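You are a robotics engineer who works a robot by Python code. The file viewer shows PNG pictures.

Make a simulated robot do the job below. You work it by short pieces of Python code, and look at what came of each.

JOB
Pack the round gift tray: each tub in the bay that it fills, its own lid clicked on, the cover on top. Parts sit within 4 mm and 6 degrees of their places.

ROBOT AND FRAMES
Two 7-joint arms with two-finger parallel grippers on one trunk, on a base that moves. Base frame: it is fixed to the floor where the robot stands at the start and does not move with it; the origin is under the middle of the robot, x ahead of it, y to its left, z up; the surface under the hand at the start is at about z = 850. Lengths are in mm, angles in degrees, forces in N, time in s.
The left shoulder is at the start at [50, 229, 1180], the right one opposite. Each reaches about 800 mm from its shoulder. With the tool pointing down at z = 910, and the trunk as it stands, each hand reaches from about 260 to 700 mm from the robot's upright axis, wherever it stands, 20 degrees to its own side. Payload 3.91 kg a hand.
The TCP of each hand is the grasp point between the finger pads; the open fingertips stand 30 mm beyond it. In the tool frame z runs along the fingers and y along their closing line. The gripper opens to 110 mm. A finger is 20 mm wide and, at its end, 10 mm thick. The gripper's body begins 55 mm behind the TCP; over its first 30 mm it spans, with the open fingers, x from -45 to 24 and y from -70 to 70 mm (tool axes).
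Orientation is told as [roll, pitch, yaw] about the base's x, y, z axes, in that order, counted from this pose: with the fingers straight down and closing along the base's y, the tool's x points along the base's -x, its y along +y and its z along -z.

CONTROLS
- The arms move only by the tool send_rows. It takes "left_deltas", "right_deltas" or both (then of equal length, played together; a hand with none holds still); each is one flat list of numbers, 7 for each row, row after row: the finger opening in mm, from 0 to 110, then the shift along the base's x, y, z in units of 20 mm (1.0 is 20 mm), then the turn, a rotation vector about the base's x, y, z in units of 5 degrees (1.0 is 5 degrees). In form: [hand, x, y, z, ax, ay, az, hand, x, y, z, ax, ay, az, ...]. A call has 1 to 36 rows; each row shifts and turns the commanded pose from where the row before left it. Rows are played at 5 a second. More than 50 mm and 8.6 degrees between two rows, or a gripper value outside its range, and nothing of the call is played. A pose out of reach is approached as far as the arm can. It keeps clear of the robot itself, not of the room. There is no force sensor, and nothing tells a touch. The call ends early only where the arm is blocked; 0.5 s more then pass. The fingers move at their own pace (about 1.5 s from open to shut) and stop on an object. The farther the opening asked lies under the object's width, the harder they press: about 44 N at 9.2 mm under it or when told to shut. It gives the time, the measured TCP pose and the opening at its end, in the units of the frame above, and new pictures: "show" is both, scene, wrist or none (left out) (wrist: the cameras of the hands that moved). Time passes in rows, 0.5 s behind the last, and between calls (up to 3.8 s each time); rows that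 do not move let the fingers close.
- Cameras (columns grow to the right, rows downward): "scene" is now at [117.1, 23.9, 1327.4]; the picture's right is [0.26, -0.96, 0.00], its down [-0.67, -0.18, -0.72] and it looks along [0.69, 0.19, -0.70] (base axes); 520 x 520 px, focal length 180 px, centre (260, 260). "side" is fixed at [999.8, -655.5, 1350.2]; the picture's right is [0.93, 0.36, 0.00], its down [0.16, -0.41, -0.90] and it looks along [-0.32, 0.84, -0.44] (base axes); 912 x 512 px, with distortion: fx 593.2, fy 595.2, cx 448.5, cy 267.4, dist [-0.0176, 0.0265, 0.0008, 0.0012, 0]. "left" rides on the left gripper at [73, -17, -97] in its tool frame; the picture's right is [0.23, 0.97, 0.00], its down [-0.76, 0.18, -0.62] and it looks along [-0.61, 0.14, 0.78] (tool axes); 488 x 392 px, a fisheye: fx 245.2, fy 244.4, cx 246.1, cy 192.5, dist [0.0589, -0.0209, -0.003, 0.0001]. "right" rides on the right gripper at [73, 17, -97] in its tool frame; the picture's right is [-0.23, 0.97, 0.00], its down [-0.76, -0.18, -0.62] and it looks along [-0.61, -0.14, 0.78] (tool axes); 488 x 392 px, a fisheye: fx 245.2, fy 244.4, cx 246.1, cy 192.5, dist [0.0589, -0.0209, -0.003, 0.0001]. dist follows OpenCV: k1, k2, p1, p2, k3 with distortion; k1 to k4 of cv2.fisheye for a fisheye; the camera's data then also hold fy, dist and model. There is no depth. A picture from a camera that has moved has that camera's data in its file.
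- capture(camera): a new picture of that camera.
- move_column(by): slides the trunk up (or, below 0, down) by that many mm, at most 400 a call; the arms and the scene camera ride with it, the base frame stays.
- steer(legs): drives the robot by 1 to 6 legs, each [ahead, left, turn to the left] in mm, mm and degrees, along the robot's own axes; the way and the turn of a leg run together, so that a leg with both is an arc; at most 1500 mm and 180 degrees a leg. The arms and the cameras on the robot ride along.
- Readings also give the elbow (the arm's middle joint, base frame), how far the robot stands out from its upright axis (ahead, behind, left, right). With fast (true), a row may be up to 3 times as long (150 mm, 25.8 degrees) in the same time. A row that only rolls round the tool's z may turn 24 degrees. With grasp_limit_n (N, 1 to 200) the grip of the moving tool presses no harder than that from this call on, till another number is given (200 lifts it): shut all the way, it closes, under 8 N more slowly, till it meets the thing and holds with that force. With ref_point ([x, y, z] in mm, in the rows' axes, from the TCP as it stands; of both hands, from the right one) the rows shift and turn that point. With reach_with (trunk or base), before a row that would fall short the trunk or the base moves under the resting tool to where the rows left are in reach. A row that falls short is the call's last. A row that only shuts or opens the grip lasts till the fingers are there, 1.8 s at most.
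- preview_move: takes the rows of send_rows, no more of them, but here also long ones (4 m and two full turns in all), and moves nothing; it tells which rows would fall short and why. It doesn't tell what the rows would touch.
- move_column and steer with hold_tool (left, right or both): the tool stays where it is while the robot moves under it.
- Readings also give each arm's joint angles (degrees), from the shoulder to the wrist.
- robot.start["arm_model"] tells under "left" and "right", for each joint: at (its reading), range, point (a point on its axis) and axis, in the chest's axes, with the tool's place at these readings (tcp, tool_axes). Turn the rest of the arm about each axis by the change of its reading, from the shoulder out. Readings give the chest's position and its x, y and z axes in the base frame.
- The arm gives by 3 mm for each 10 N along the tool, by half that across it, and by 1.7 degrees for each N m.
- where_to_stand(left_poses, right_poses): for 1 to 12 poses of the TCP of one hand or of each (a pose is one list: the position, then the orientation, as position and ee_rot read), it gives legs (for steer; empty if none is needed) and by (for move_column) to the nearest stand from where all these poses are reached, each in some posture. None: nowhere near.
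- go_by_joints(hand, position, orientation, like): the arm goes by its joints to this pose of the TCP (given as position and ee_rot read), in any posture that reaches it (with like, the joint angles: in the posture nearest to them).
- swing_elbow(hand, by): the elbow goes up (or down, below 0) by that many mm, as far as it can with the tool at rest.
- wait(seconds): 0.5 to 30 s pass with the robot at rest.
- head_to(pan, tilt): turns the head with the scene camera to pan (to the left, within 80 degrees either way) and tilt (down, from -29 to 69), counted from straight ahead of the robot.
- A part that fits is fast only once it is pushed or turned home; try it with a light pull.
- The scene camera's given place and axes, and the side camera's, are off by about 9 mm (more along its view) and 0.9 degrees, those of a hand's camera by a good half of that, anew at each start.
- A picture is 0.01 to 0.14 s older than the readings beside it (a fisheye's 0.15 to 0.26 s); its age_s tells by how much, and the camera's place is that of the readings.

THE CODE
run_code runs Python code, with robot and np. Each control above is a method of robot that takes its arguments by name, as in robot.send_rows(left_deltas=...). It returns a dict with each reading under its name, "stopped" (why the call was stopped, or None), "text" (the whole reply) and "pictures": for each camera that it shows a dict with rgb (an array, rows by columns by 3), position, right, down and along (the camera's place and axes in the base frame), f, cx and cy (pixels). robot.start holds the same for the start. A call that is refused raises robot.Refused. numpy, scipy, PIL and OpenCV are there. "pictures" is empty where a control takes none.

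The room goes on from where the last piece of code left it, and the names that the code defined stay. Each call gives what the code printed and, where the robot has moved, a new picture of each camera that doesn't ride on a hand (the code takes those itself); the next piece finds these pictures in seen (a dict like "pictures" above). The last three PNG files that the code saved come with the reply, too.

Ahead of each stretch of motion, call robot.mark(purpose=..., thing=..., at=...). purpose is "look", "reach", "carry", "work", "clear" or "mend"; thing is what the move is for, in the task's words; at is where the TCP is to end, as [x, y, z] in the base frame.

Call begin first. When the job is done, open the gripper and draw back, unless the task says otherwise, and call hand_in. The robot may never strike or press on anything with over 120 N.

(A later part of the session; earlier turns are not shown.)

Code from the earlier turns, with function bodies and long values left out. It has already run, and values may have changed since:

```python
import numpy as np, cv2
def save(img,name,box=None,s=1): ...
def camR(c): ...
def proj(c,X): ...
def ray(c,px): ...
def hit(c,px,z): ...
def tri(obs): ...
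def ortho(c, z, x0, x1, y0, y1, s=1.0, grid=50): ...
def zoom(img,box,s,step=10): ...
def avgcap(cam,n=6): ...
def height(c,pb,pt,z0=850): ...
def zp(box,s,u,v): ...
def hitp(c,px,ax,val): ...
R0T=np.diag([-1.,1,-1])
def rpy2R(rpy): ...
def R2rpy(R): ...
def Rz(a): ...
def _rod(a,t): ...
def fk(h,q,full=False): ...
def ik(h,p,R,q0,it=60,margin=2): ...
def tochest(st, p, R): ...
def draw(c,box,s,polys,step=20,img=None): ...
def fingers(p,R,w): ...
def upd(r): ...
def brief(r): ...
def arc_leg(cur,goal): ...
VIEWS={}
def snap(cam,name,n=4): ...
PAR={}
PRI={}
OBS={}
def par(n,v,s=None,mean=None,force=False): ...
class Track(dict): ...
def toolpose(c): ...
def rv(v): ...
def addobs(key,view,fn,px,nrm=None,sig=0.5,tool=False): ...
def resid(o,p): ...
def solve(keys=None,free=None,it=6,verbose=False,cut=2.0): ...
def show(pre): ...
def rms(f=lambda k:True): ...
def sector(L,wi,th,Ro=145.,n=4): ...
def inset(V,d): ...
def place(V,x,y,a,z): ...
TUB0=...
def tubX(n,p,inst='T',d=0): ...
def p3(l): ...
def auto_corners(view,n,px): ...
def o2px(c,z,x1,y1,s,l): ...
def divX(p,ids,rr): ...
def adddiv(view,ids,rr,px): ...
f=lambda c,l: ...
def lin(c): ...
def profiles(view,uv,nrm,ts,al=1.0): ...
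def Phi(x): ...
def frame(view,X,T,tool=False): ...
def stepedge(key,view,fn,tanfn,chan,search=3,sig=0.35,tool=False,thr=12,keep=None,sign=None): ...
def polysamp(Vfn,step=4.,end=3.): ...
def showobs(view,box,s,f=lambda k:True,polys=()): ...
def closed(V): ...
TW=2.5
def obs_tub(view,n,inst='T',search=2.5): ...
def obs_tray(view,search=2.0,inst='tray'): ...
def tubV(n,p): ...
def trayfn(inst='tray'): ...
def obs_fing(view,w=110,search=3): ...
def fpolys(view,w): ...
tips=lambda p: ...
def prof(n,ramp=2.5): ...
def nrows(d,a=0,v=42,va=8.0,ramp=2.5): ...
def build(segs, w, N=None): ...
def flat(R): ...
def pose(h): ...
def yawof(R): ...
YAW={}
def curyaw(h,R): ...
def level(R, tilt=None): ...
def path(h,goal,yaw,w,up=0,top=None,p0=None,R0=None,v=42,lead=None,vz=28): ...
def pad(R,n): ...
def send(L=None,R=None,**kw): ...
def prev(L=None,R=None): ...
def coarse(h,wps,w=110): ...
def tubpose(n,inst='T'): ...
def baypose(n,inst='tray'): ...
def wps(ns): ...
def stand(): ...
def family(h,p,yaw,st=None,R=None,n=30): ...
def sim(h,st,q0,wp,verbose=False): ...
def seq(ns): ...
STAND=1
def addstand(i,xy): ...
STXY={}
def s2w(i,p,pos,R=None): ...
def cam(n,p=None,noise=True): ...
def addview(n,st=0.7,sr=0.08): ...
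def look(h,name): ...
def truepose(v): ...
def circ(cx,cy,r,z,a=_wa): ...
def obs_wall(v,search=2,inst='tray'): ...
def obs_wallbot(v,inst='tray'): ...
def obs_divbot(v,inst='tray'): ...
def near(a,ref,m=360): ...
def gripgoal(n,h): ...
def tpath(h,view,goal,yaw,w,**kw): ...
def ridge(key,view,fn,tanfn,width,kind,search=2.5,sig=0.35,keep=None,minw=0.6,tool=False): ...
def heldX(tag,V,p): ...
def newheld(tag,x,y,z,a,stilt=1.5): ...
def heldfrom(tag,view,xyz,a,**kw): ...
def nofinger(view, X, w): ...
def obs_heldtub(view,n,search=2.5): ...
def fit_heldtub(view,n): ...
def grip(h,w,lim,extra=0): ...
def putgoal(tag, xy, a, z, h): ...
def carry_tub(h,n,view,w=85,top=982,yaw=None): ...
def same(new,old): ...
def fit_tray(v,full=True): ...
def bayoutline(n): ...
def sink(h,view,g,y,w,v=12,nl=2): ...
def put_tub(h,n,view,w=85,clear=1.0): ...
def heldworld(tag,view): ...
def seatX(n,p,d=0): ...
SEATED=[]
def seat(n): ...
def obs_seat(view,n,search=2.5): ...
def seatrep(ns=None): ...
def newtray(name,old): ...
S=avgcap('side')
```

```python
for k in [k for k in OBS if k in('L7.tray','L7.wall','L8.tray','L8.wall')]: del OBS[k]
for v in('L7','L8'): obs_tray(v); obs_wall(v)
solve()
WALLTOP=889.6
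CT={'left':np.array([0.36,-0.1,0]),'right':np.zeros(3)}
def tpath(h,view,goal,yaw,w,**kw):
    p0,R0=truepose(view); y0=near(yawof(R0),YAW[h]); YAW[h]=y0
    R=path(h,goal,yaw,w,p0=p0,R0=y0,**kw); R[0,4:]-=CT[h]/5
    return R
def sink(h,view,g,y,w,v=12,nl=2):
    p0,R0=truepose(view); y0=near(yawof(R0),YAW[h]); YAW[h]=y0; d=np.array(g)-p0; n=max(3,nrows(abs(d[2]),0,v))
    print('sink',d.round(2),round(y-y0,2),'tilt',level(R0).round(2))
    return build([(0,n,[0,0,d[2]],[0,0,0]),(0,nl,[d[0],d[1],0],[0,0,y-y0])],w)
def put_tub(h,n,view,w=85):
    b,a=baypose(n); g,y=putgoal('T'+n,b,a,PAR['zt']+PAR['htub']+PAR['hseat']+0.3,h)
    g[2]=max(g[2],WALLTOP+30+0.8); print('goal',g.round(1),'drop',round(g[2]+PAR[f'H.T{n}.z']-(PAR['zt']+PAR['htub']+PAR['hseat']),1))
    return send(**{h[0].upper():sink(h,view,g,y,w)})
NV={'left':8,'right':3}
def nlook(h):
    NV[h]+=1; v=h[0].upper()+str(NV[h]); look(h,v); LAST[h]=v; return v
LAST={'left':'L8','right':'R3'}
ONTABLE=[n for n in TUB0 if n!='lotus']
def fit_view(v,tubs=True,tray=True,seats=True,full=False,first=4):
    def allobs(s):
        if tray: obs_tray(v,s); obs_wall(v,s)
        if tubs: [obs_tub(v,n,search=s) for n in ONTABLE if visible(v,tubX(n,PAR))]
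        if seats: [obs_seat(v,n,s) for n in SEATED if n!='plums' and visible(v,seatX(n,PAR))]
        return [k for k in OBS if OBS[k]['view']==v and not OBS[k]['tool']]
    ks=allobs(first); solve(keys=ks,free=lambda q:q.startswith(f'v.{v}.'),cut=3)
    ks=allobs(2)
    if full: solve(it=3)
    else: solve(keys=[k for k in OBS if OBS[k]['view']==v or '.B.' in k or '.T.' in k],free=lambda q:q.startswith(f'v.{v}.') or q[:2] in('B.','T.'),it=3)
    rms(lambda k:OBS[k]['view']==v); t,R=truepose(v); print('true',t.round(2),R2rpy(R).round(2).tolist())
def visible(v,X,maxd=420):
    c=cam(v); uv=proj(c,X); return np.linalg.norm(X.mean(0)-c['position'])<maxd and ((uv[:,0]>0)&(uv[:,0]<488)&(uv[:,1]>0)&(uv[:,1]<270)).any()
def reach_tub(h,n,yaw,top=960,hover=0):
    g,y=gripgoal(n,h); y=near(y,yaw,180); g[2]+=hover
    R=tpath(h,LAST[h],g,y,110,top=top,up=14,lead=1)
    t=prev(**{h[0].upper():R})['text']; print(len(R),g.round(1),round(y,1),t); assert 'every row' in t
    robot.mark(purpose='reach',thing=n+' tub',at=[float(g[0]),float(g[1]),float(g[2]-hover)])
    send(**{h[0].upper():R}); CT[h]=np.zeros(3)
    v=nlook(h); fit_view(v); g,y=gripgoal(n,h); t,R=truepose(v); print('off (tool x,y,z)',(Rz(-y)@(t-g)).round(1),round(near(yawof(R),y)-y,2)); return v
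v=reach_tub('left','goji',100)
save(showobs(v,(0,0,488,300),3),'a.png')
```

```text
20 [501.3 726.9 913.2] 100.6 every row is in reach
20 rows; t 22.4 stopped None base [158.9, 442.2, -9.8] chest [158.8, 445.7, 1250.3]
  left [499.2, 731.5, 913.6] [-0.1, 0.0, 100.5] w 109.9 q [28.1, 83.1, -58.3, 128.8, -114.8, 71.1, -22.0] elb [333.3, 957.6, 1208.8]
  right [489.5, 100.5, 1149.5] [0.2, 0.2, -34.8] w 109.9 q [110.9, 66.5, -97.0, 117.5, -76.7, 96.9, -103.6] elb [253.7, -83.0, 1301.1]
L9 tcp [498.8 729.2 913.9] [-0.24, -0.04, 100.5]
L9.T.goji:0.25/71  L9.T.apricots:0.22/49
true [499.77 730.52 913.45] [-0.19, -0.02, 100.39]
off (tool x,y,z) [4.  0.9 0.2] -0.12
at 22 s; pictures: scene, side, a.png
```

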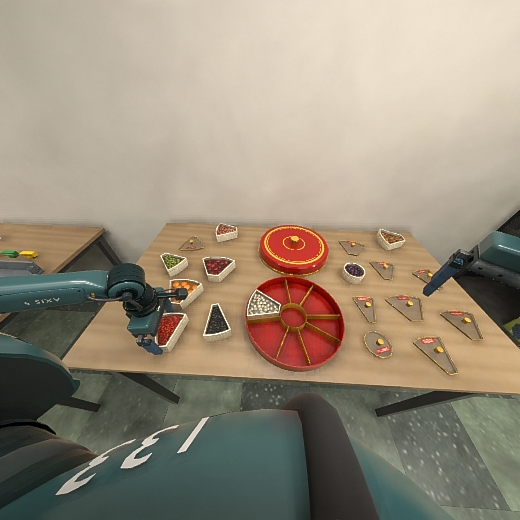

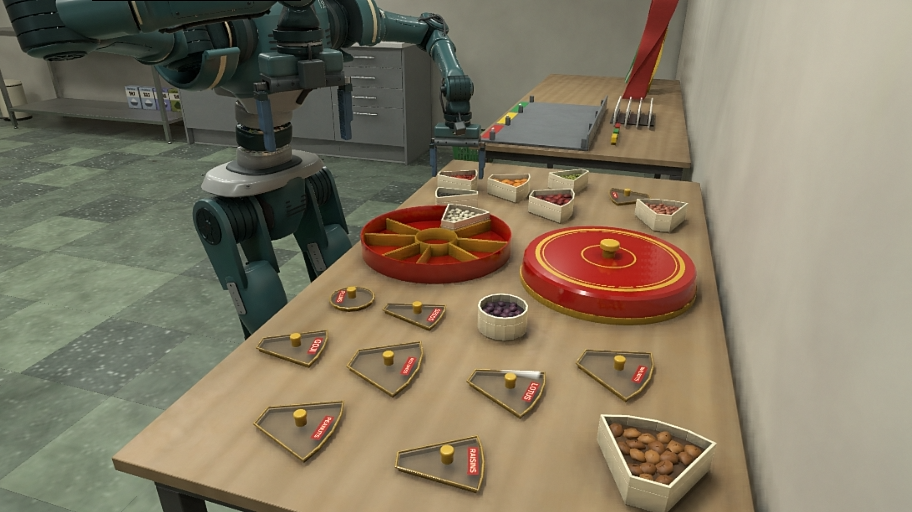

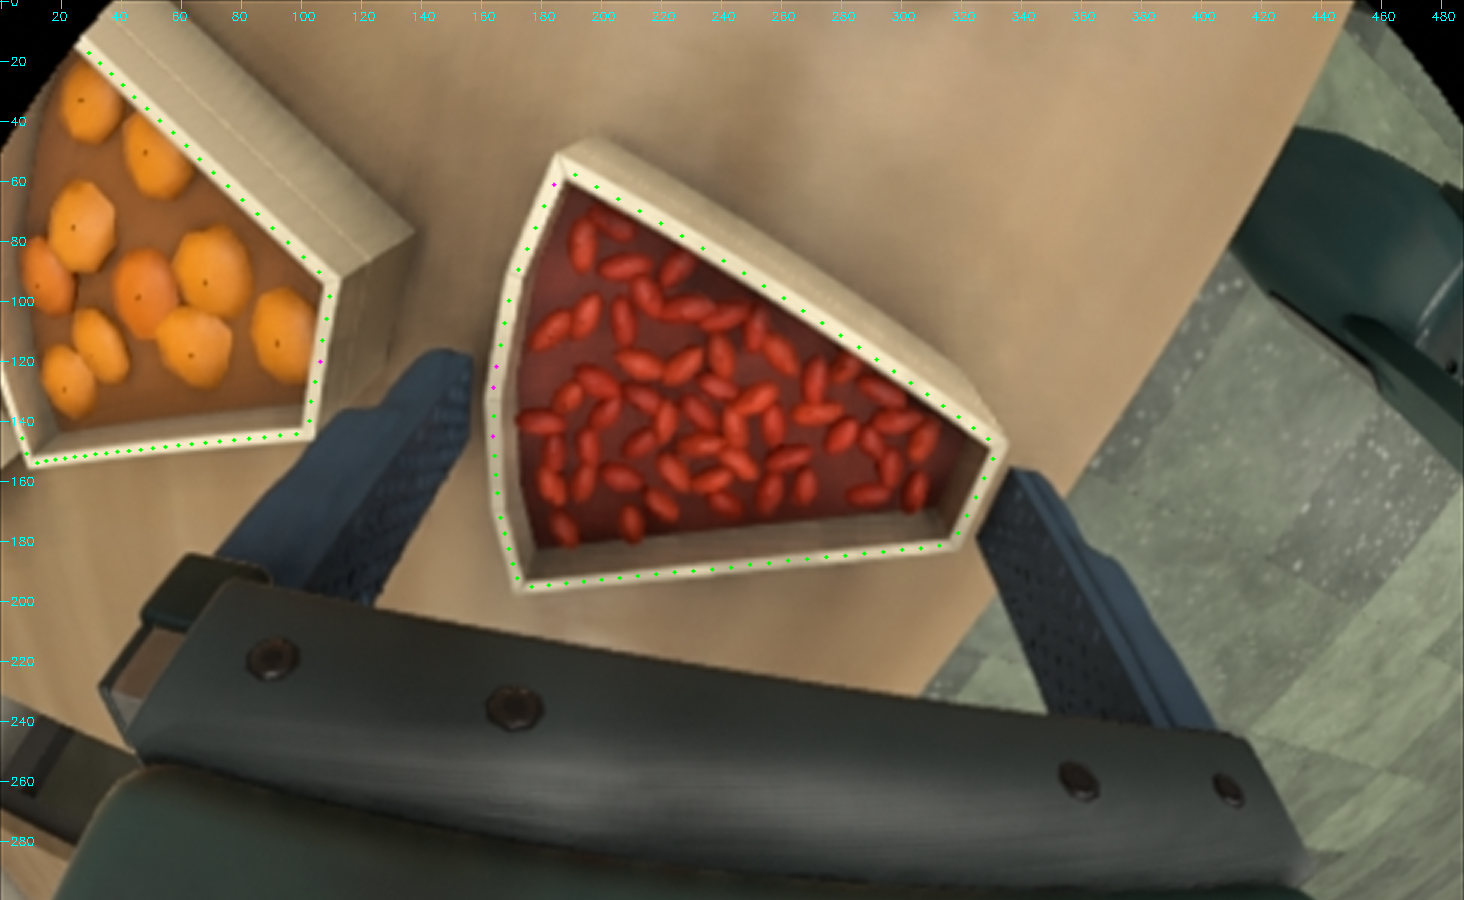

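```python
CMD={'left':np.array([501.5,729.2,913.4,100.6]),'right':np.array([490,100,1150,-35.])}
_send=send
def send(L=None,R=None,**kw):
    r=_send(L,R,**kw)
    for h,x in (('left',L),('right',R)):
        if x is not None: CMD[h]=CMD[h]+np.r_[x[:,1:4].sum(0)*20,x[:,6].sum()*5]; YAW[h]=CMD[h][3]
    return r
def w2s(p,y):
    # world -> the readings' frame at this stand
    i=STAND; B=rv([0,0,PAR[f'b.{i}.a']]); return B.T@(np.array(p,float)-STXY[i]-[PAR[f'b.{i}.x'],PAR[f'b.{i}.y'],0])+STXY[i],y-PAR[f'b.{i}.a']
def tpath(h,view,goal,yaw,w,**kw):
    g,y=w2s(goal,yaw); R=path(h,g,y,w,p0=CMD[h][:3],R0=CMD[h][3],**kw); R[0,4:]-=CT[h]/5
    return R
def take_tub(h,n):
    v=LAST[h]; heldfrom('T'+n,v,[*tubpose(n)[0],PAR['zt']+PAR['htub']],tubpose(n)[1]); PAR[f'H.T{n}.y']=0
    r=grip(h,85,20); assert 96<r[h+'_width']<102
    ONTABLE.remove(n); v2=nlook(h); same(v2,v); fit_heldtub(v2,n); return v2
def over_bay(h,n,yaw=None,top=982):
    carry_tub(h,n,LAST[h],yaw=yaw,top=top); v=nlook(h); fit_heldtub(v,n); fit_view(v,full=True); seatrep()
    print('cmd',CMD[h].round(1),'held at',[np.round(x,1) for x in heldworld('T'+n,v)],'bay',[np.round(x,1) for x in baypose(n)])
    save(showobs(v,(0,0,488,300),2.6,polys=[(bayoutline(n),(0,255,255))]),'a.png')
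take_tub('left','goji'); over_bay('left','goji')
```

```text
1 rows; t 23.4 stopped None base [158.9, 442.2, -9.8] chest [158.9, 445.7, 1250.3]
  left [499.6, 731.5, 913.5] [-0.1, 0.0, 100.5] w 99.9 q [28.1, 83.1, -58.3, 128.8, -114.8, 71.1, -22.0] elb [333.3, 957.6, 1208.8]
  right [489.6, 100.5, 1149.4] [0.1, 0.3, -34.8] w 109.9 q [110.9, 66.5, -97.0, 117.5, -76.7, 96.9, -103.6] elb [253.7, -83.0, 1301.1]
L10 tcp [499.1 729.2 913.8] [-0.27, -0.04, 100.5]
67 L10.H.goji:0.18/67
a=-90.14(0.14)  rx=-0.57(0.41)  ry=1.26(0.50)  x=-4.37(0.09)  y=0.28(0.13)  z=-20.99(0.31)
18 [684.3 346.2 964.9] 79.4 every row is in reach
18 rows; t 27.4 stopped None base [158.9, 442.3, -9.8] chest [160.2, 446.4, 1247.6]
  left [684.8, 346.0, 963.7] [0.1, 0.0, 79.4] w 99.8 q [69.0, 1.8, -71.2, 59.7, -117.1, 94.2, -37.5] elb [534.0, 604.5, 1142.3]
  right [489.7, 100.5, 1149.4] [0.1, 0.3, -34.8] w 109.9 q [111.1, 66.4, -96.9, 117.4, -76.5, 97.1, -103.6] elb [254.3, -83.0, 1296.5]
L11 tcp [685.  346.2 964.6] [0.19, -0.16, 79.42]
64 L11.H.goji:0.22/64
a=-89.96(0.15)  rx=0.15(0.45)  ry=0.37(0.53)  x=-4.30(0.09)  y=0.20(0.14)  z=-21.33(0.31)
L11.H.goji:0.24/64  L11.tray:0.28/111  L11.wall:0.55/30  L11.B.lotus:0.21/16
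true [684.77 346.6  966.48] [0.14, -0.29, 79.72]
  lotus: out -1.1 side -1.2 turn -0.2; hseat 5.16
cmd [684.3 346.2 964.9  79.4] held at [array([683.7, 342.7, 945.1]), np.float64(-10.3)] bay [array([683.1, 341.9]), np.float64(349.2)]
at 27 s; pictures: scene, side, a.png
```

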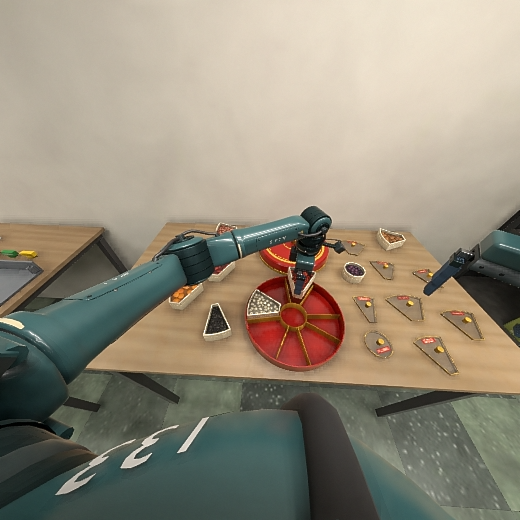

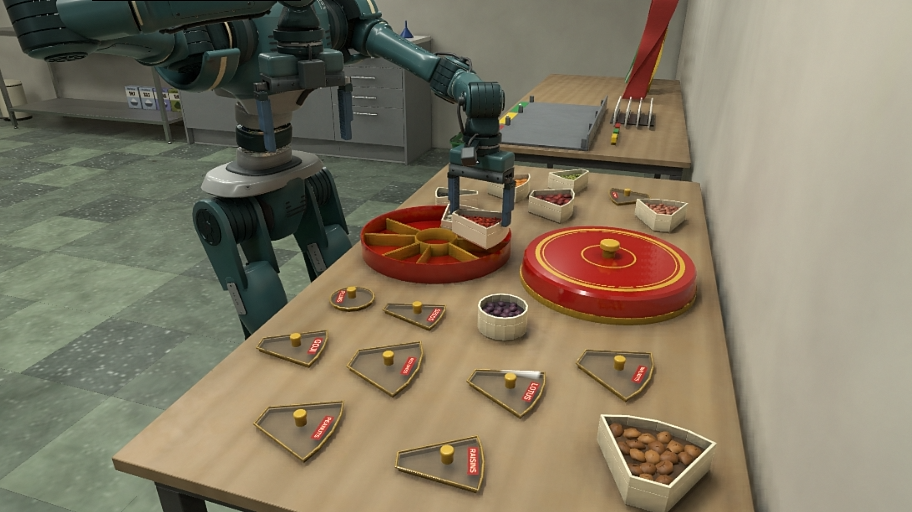

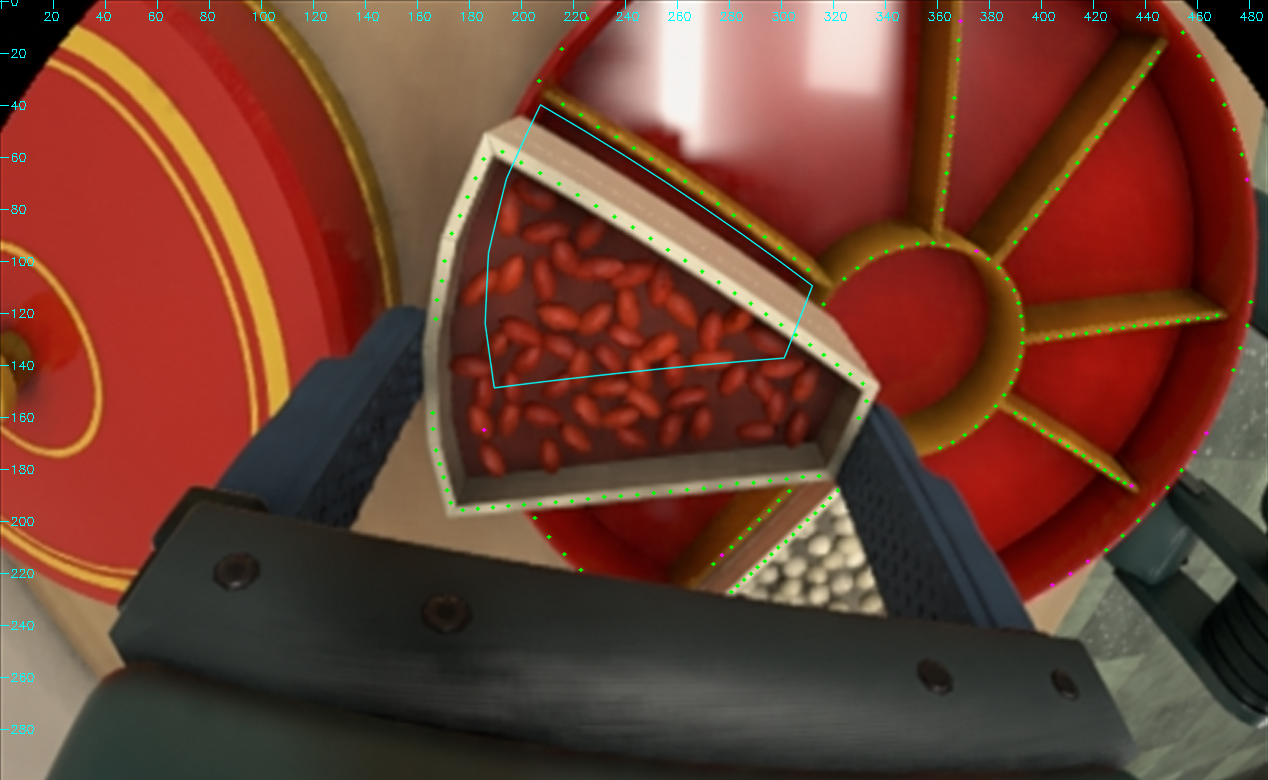

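```python
def cost():
    c=sum((o.get('w',1)*4*np.log1p((resid(o,PAR)/2)**2)).sum() for o in OBS.values()); p=sum(((PAR[n]-PRI[n][0])/PRI[n][1])**2 for n in PAR if n.startswith('v.'))
    return round(c,1),round(p,1)
bak=dict(PAR); bakp=dict(PRI)
solve(); print(cost())
for k in('left','right'): PRI[f'm.{k}.f']=(0,1.0)
solve(); print(cost())
for q in('m.left.','m.right.','tray.','zt','h','S.','F.'): show(q)
for v in VIEWS:
    if v[0]=='L' and any(OBS[k]['view']==v and not OBS[k]['tool'] for k in OBS): print(v,[round(PAR[f'v.{v}.{a}'],2) for a in('tx','ty','tz','rx','ry','rz')])
```

```text
(np.float64(1103.8), np.float64(138.6))
(np.float64(1068.6), np.float64(126.9))
f=-0.48(0.06)  rx=-0.23(0.04)  ry=-0.39(0.04)  rz=-0.26(0.03)  tx=-1.93(0.11)  ty=6.36(0.28)  tz=0.67(0.60)
f=-0.24(0.11)  rx=-0.04(0.07)  ry=0.04(0.07)  rz=-0.27(0.04)  tx=-1.62(0.18)  ty=-1.56(0.30)  tz=15.25(0.57)
a=9.18(0.04)  rhub=41.21(0.06)  rout=149.76(0.24)  rwall=148.55(0.16)  x=589.03(0.31)  y=359.49(0.26)
zt=849.63(0.79)
div=28.28(0.33)  floor=3.26(0.38)  knob=22.00(0.00)  lid=8.00(0.00)  seat=4.85(0.18)  tub=40.71(0.37)  wall=38.42(0.33)
Ro=145.31(0.30)  g=3.25(0.10)  ri=45.82(0.28)
t=9.18(0.10)  x=9.70(0.05)  y=0.52(0.19)  z=30.00(0.39)
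L0 [np.float64(0.21), np.float64(0.84), np.float64(-0.39), np.float64(-0.04), np.float64(-0.08), np.float64(-0.02)]
L1 [np.float64(0.21), np.float64(1.1), np.float64(-0.69), np.float64(0.02), np.float64(0.0), np.float64(0.15)]
L2 [np.float64(0.41), np.float64(-1.07), np.float64(0.14), np.float64(-0.13), np.float64(-0.01), np.float64(-0.05)]
L3 [np.float64(-0.44), np.float64(-0.33), np.float64(-2.21), np.float64(-0.01), np.float64(0.01), np.float64(0.04)]
L5 [np.float64(0.48), np.float64(0.49), np.float64(1.51), np.float64(0.02), np.float64(-0.03), np.float64(-0.12)]
L6 [np.float64(0.15), np.float64(0.63), np.float64(1.01), np.float64(-0.05), np.float64(-0.12), np.float64(-0.06)]
L7 [np.float64(-0.65), np.float64(-0.36), np.float64(-0.05), np.float64(-0.22), np.float64(0.24), np.float64(0.01)]
L8 [np.float64(0.09), np.float64(-1.15), np.float64(-0.09), np.float64(0.27), np.float64(0.04), np.float64(-0.06)]
L9 [np.float64(0.8), np.float64(1.01), np.float64(-0.16), np.float64(0.01), np.float64(0.06), np.float64(-0.05)]
L11 [np.float64(-0.09), np.float64(-0.22), np.float64(1.77), np.float64(0.14), np.float64(-0.09), np.float64(0.22)]
at 27 s; pictures: none, as the robot has not moved
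```

```python
for k in('left','right'): PRI[f'm.{k}.f']=(0,0.15)
for k in PRI:
    if k.startswith('v.'): PRI[k]=(0,0.85 if '.t' in k else 0.11)
def addview(n,st=0.85,sr=0.11):
    for a in 'xyz': par(f'v.{n}.t{a}',0,st); par(f'v.{n}.r{a}',0,sr)
solve(it=3)
def sink(h,view,g,y,w,v=12,nl=2,zmix=0.5):
    p0,R0=truepose(view); y0=near(yawof(R0),YAW[h]); p0[2]=p0[2]*(1-zmix)+CMD[h][2]*zmix
    d=np.array(g)-p0; n=max(3,nrows(abs(d[2]),0,v)); d=Rz(-PAR[f'b.{STAND}.a'])@d
    print('sink',d.round(2),round(y-y0,2),'tilt',level(R0).round(2))
    return build([(0,n,[0,0,d[2]],[0,0,0]),(0,nl,[d[0],d[1],0],[0,0,(y-y0)*0.7])],w)
def into_bay(h,n):
    put_tub(h,n,LAST[h]); v=nlook(h); fit_heldtub(v,n); fit_view(v)
    p,a=heldworld('T'+n,v); b,ba=baypose(n); d=Rz(-ba)@(p-np.r_[b,PAR['zt']+PAR['htub']+PAR['hseat']]); print('cmd',CMD[h].round(1),'out/side/up',d.round(1),'turn',round((a-ba+180)%360-180,2))
    save(showobs(v,(0,0,488,300),2.6,polys=[(bayoutline(n),(0,255,255))]),'a.png'); return d
into_bay('left','goji')
```

```text
goal [684.  345.5 920.4] drop 3.4
sink [ -0.8   -0.75 -45.36] -0.4 tilt [-0.35 -0.06 -0.  ]
6 rows; t 28.9 stopped None base [158.9, 442.3, -9.8] chest [159.8, 446.6, 1247.6]
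  left [682.5, 345.1, 920.0] [0.0, 0.0, 79.4] w 99.8 q [65.6, 1.0, -73.5, 56.2, -118.9, 89.0, -39.0] elb [525.8, 598.7, 1125.2]
  right [489.3, 100.6, 1149.6] [0.2, 0.2, -34.8] w 109.9 q [111.1, 66.4, -96.9, 117.4, -76.5, 97.1, -103.6] elb [254.3, -83.0, 1296.5]
L12 tcp [681.6 346.2 919.7] [0.08, -0.01, 79.36]
63 L12.H.goji:0.30/63
a=-89.92(0.15)  rx=0.01(0.45)  ry=0.64(0.53)  x=-4.16(0.09)  y=0.02(0.14)  z=-21.48(0.31)
L12.H.goji:0.30/63  L12.tray:0.26/103  L12.wall:0.44/4  L12.B.lotus:0.65/4
true [682.62 345.93 920.42] [-0.06, -0.17, 79.68]
cmd [683.5 345.4 919.6  79.1] out/side/up [-1.   0.   3.7] turn 0.56
at 29 s; pictures: scene, side, a.png
```

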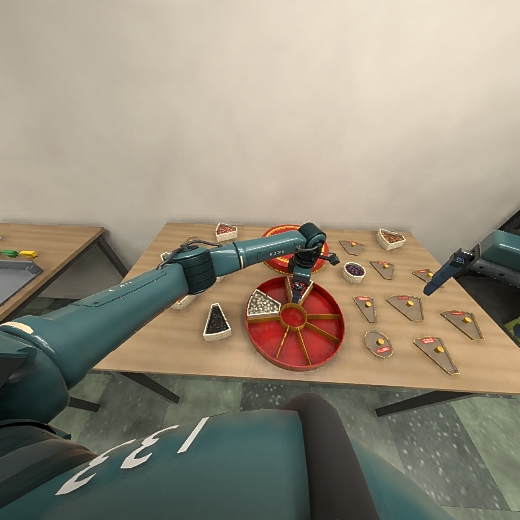

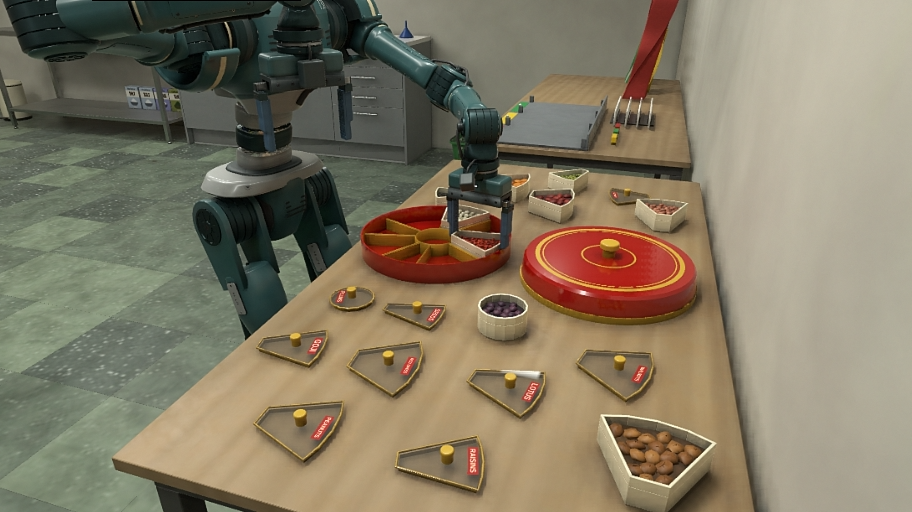

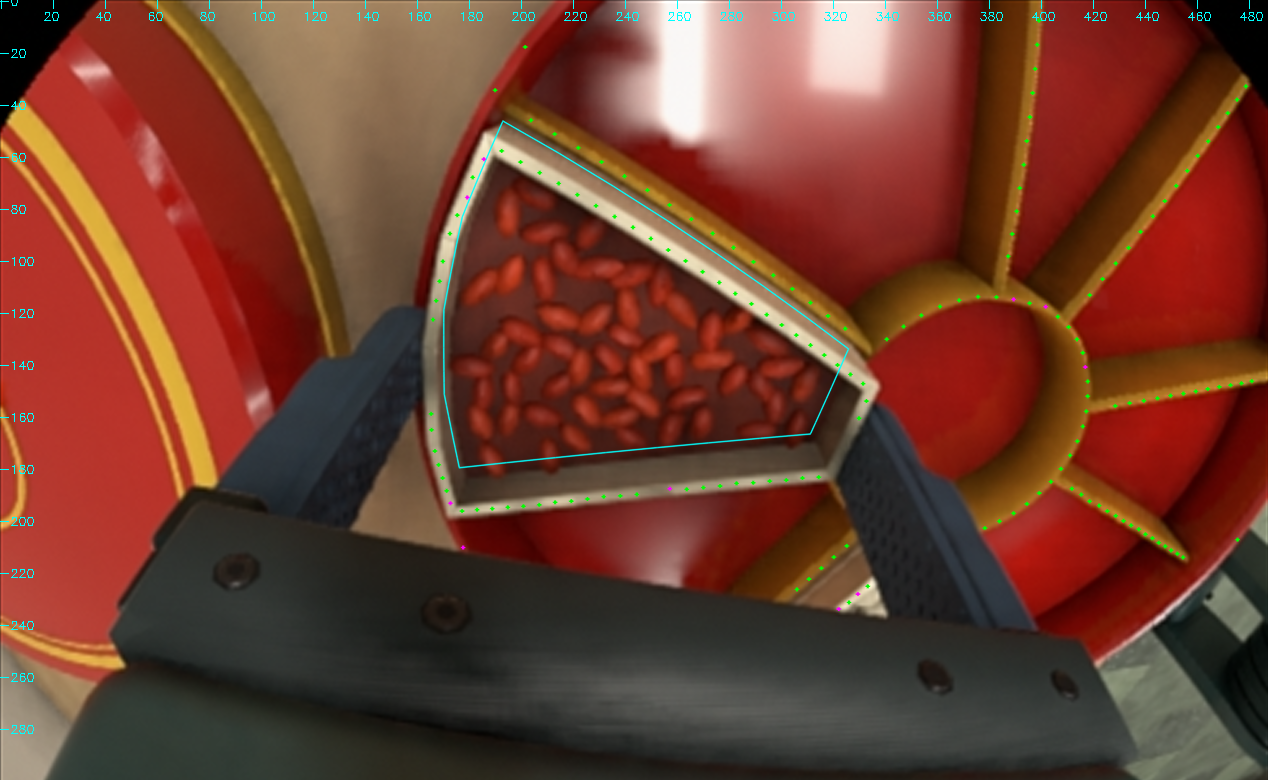

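```python
def let_go(h,n):
    robot.mark(purpose='clear',thing=n+' tub',at=CMD[h][:3].tolist())
    v0=LAST[h]; send(**{h[0].upper():np.array([[110,0,0,0,0,0,0.]])}); seat(n)
    v=nlook(h); same(v,v0); obs_seat(v,n,6); solve(keys=[f'{v}.B.{n}'],free=lambda q:q.startswith(f'B.{n}'),cut=4); fit_view(v,full=True); seatrep()
    save(showobs(v,(0,0,488,300),2.2),'b.png')
let_go('left','goji')
DEPTH=7.0
v=reach_tub('left','apricots',88)
save(showobs(v,(0,0,488,300),2.2),'a.png')
```

```text
1 rows; t 29.5 stopped None base [158.9, 442.2, -9.8] chest [159.8, 446.5, 1247.6]
  left [682.0, 344.7, 919.8] [-0.2, 0.0, 79.5] w 109.8 q [65.5, 1.2, -73.6, 56.7, -119.1, 88.8, -38.7] elb [527.0, 601.4, 1125.5]
  right [489.3, 100.5, 1149.4] [0.2, 0.2, -34.8] w 109.9 q [111.0, 66.4, -96.9, 117.4, -76.5, 97.1, -103.6] elb [254.3, -83.0, 1296.5]
L13 tcp [682.3 346.3 920.1] [-0.21, -0.02, 79.35]
L13.B.goji:0.32/67  L13.tray:0.29/90  L13.B.lotus:0.33/4
true [681.43 346.09 918.65] [-0.34, 0.0, 79.65]
  lotus: out -0.9 side -1.4 turn -0.1;  goji: out -1.5 side 0.6 turn 0.6; hseat 4.84
16 [633.7 738.4 913.5] 88.3 every row is in reach
16 rows; t 33.2 stopped None base [158.9, 442.2, -9.8] chest [159.3, 445.3, 1250.8]
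  left [632.4, 737.7, 914.0] [0.0, 0.3, 88.1] w 109.9 q [46.4, 67.0, -62.7, 100.9, -108.1, 79.8, -50.6] elb [399.6, 920.3, 1162.5]
  right [489.5, 100.5, 1149.4] [0.1, 0.2, -34.8] w 109.9 q [110.8, 66.5, -97.0, 117.6, -76.8, 96.8, -103.6] elb [257.7, -83.8, 1297.3]
L14 tcp [631.3 738.7 914.7] [0.01, 0.19, 88.1]
L14.T.apricots:0.25/72  L14.T.dates:0.14/25  L14.T.raisins:0.17/13
true [631.66 738.4  913.71] [0.15, 0.15, 88.21]
off (tool x,y,z) [-0.   2.1  0.2] -0.12
at 33 s; pictures: scene, side, b.png, a.png
```

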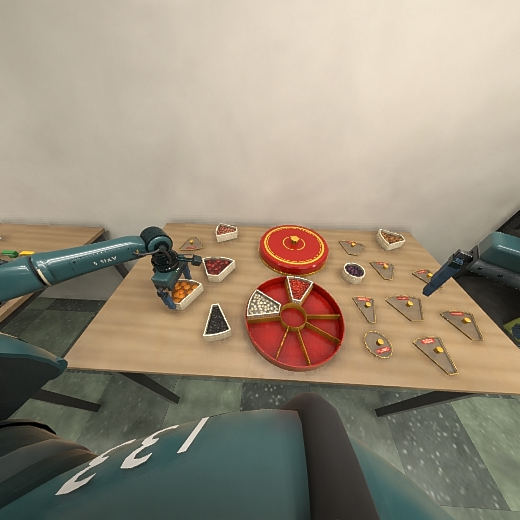

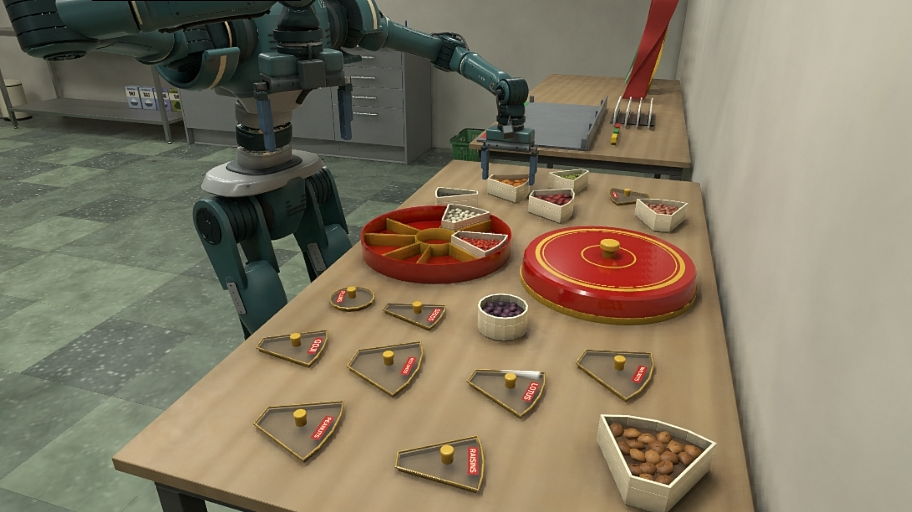

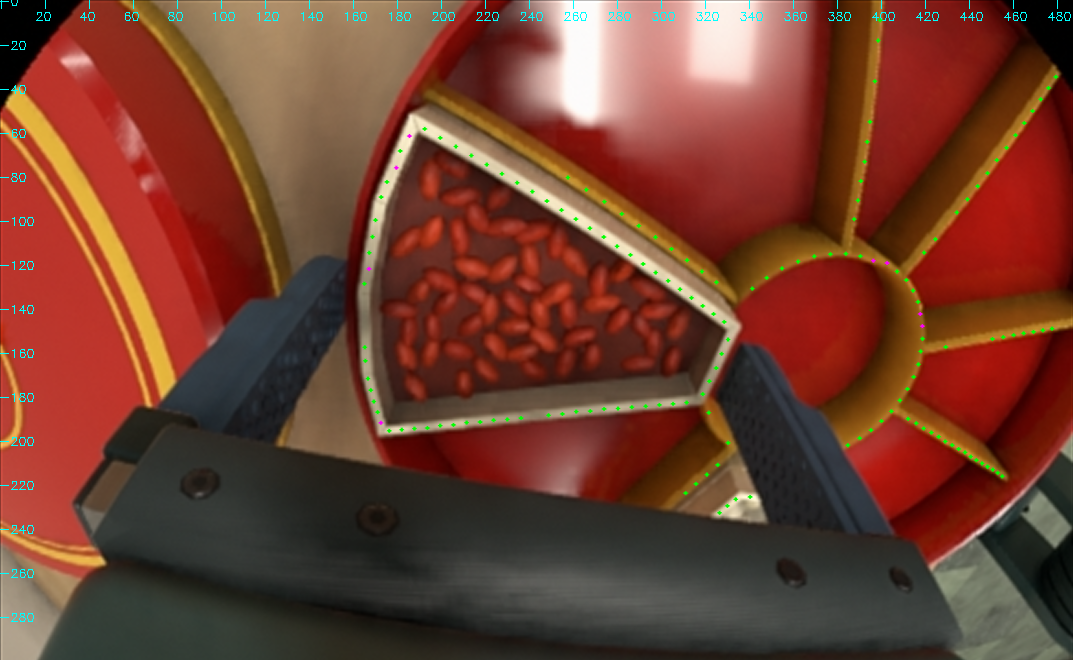

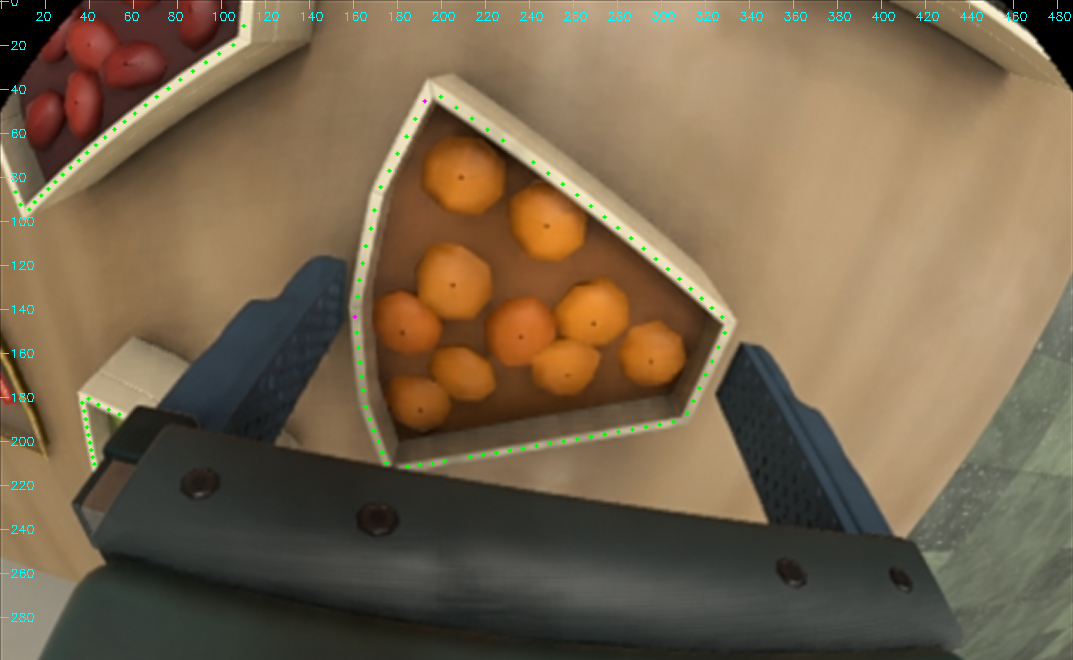

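```python
take_tub('left','apricots'); over_bay('left','apricots')
```

```text
1 rows; t 34.1 stopped None base [158.9, 442.2, -9.8] chest [159.3, 445.2, 1250.8]
  left [632.5, 737.7, 914.2] [0.0, 0.3, 88.6] w 100.1 q [46.4, 67.0, -62.6, 101.0, -108.1, 79.8, -50.2] elb [399.6, 920.3, 1162.5]
  right [489.6, 100.5, 1149.4] [0.1, 0.3, -34.8] w 109.9 q [110.8, 66.5, -97.0, 117.5, -76.8, 96.8, -103.6] elb [257.7, -83.8, 1297.3]
L15 tcp [631.4 738.5 915.8] [0.0, 0.22, 88.44]
67 L15.H.apricots:0.19/67
a=-90.38(0.09)  rx=-0.89(0.35)  ry=1.05(0.43)  x=0.28(0.07)  y=0.39(0.11)  z=-22.92(0.30)
15 [668.4 413.2 966.2] 124.5 every row is in reach
15 rows; t 37.5 stopped None base [158.9, 442.3, -9.8] chest [159.5, 445.3, 1250.8]
  left [668.0, 413.1, 965.2] [0.1, -0.2, 124.7] w 100.0 q [63.2, 14.8, -66.9, 78.1, -118.8, 98.6, 10.1] elb [528.5, 676.4, 1121.7]
  right [489.7, 100.6, 1149.4] [0.1, 0.3, -34.8] w 109.9 q [110.8, 66.5, -97.0, 117.5, -76.8, 96.8, -103.6] elb [257.7, -83.8, 1297.3]
L16 tcp [666.5 413.4 965.8] [0.14, -0.04, 124.62]
58 L16.H.apricots:0.18/58
a=-90.29(0.10)  rx=-0.35(0.38)  ry=0.55(0.47)  x=0.40(0.07)  y=0.29(0.12)  z=-23.36(0.32)
L16.H.apricots:0.19/58  L16.tray:0.39/69  L16.wall:0.38/27  L16.T.dates:0.12/53  L16.B.lotus:0.33/17  L16.B.goji:0.18/45
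true [667.41 412.58 966.43] [0.1, -0.04, 124.74]
  lotus: out -0.4 side -1.3 turn -0.1;  goji: out -0.9 side 0.3 turn 0.5; hseat 4.86
cmd [668.4 413.2 966.2 124.5] held at [array([667.1, 412.5, 943.8]), np.float64(34.4)] bay [array([667.4, 413. ]), np.float64(34.1)]
at 38 s; pictures: scene, side, a.png
```

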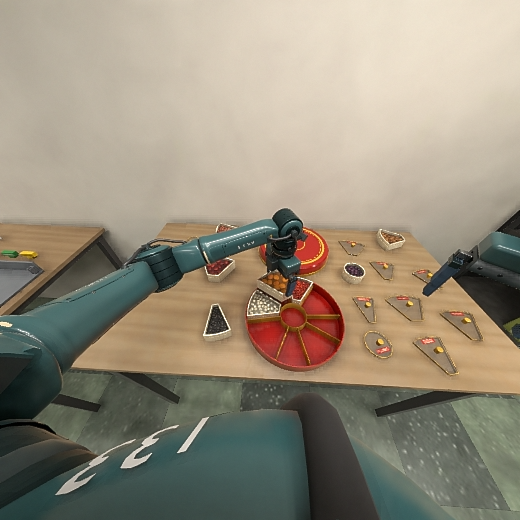

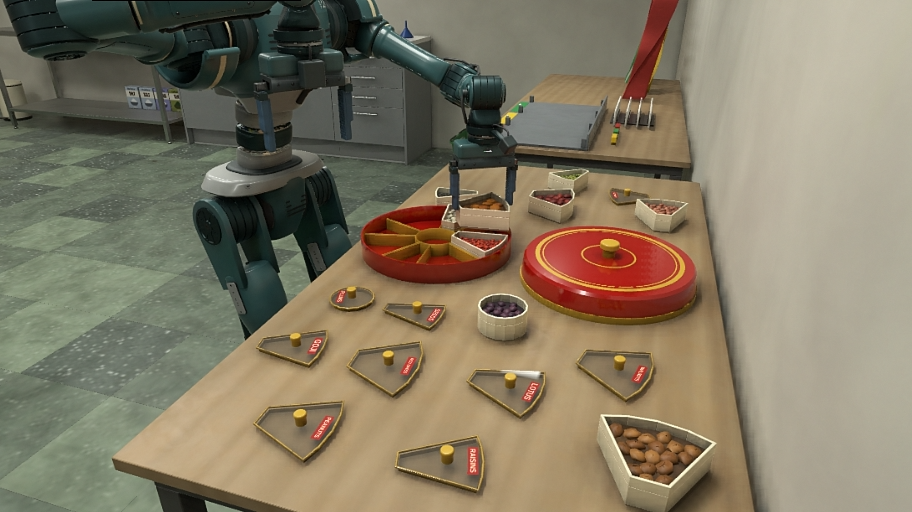

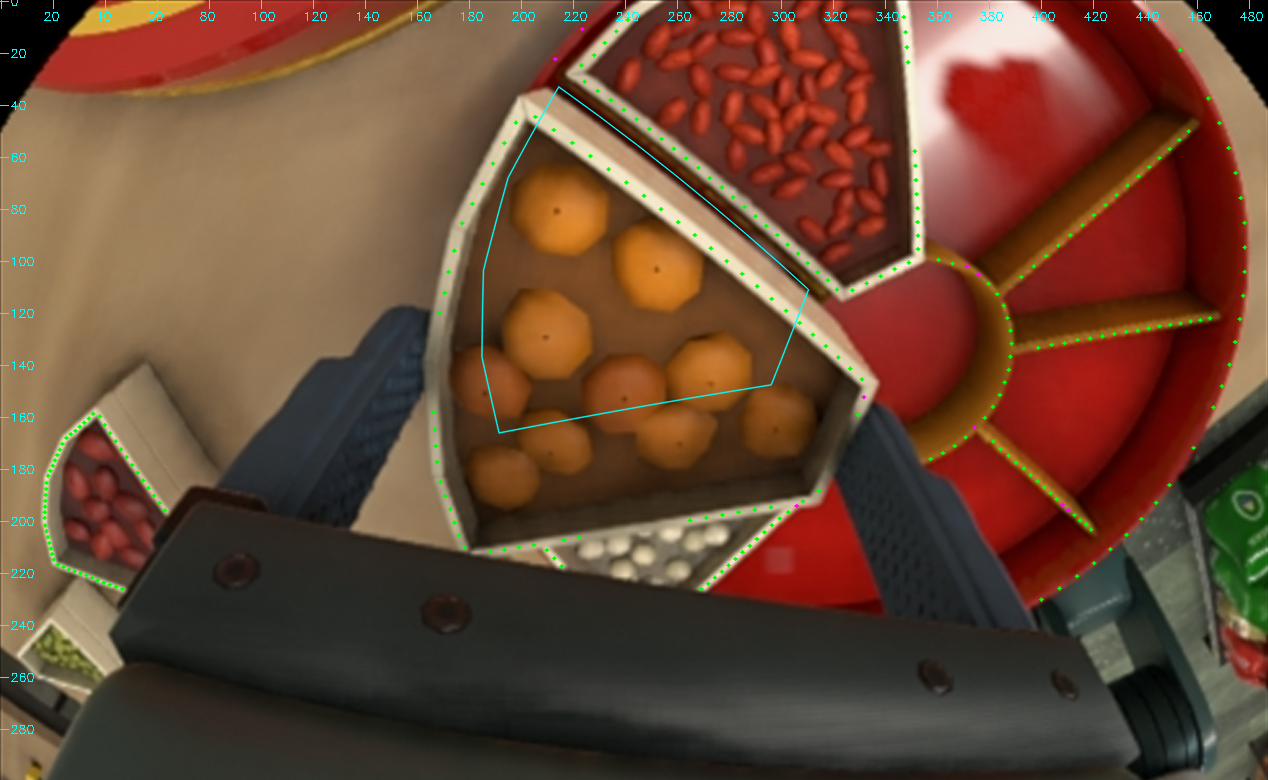

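```python
d=into_bay('left','apricots')
assert d[2]<5 and np.abs(d[:2]).max()<2.5
let_go('left','apricots')
DEPTH=7.5
v=reach_tub('left','seeds',109)
save(showobs(v,(0,0,488,300),2.2),'a.png')
```

```text
goal [667.6 413.1 920.4] drop 2.0
sink [  0.24   0.5  -45.91] -0.27 tilt [ 0.03 -0.1  -0.  ]
6 rows; t 39.1 stopped None base [159.0, 442.2, -9.8] chest [159.6, 445.2, 1250.8]
  left [668.8, 412.9, 920.9] [0.0, 0.1, 124.5] w 100.0 q [59.9, 14.6, -69.3, 75.1, -121.2, 93.2, 8.4] elb [522.9, 676.2, 1104.5]
  right [489.8, 100.4, 1149.3] [0.1, 0.3, -34.8] w 109.9 q [110.8, 66.5, -97.0, 117.5, -76.8, 96.8, -103.6] elb [257.7, -83.8, 1297.3]
L17 tcp [666.9 414.6 921.3] [0.11, 0.13, 124.33]
63 L17.H.apricots:0.28/63
a=-90.33(0.10)  rx=-0.72(0.35)  ry=1.32(0.41)  x=-0.28(0.07)  y=0.18(0.11)  z=-22.05(0.29)
L17.H.apricots:0.28/63  L17.tray:0.38/61  L17.wall:0.73/10  L17.T.dates:0.15/33  L17.B.lotus:0.20/26  L17.B.goji:0.61/45
true [667.4  413.82 921.62] [0.1, -0.06, 124.61]
cmd [668.6 413.7 920.3 124.3] out/side/up [0.3 0.4 3.8] turn 0.16
1 rows; t 39.6 stopped None base [158.9, 442.3, -9.8] chest [159.4, 445.2, 1250.8]
  left [668.8, 413.2, 920.8] [0.0, 0.1, 124.5] w 110.1 q [59.9, 14.6, -69.3, 75.0, -121.2, 93.1, 8.3] elb [522.9, 676.2, 1104.5]
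  right [489.6, 100.5, 1149.4] [0.1, 0.3, -34.8] w 109.9 q [110.8, 66.5, -97.0, 117.6, -76.8, 96.8, -103.6] elb [257.7, -83.8, 1297.3]
L18 tcp [666.9 414.9 921.2] [0.11, 0.14, 124.32]
L18.B.apricots:0.28/71  L18.tray:0.35/64  L18.wall:0.43/9  L18.T.dates:0.22/29  L18.B.lotus:0.33/27  L18.B.goji:0.49/45
true [666.92 414.4  919.9 ] [0.07, 0.08, 124.5]
  lotus: out -0.2 side -1.3 turn -0.0;  goji: out -1.1 side 0.3 turn 0.5;  apricots: out 0.7 side 1.2 turn 0.3; hseat 4.65
11 [547.  594.  913.6] 108.8 every row is in reach
11 rows; t 42.3 stopped None base [158.9, 442.2, -9.8] chest [159.2, 446.1, 1249.9]
  left [546.1, 593.4, 914.2] [0.0, -0.1, 108.8] w 110.1 q [44.8, 53.2, -66.7, 120.2, -119.3, 90.3, -0.2] elb [429.8, 870.9, 1114.4]
  right [489.6, 100.5, 1149.4] [0.1, 0.2, -34.8] w 109.9 q [111.0, 66.4, -96.9, 117.5, -76.6, 97.0, -103.6] elb [253.7, -84.3, 1300.6]
L19 tcp [544.4 594.  913.6] [-0.04, -0.07, 108.8]
L19.wall:0.72/9  L19.T.seeds:0.43/56  L19.T.raisins:0.54/11
true [545.45 593.6  914.66] [0.17, -0.15, 108.65]
off (tool x,y,z) [0.1 1.5 1. ] -0.13
at 42 s; pictures: scene, side, b.png, a.png
```

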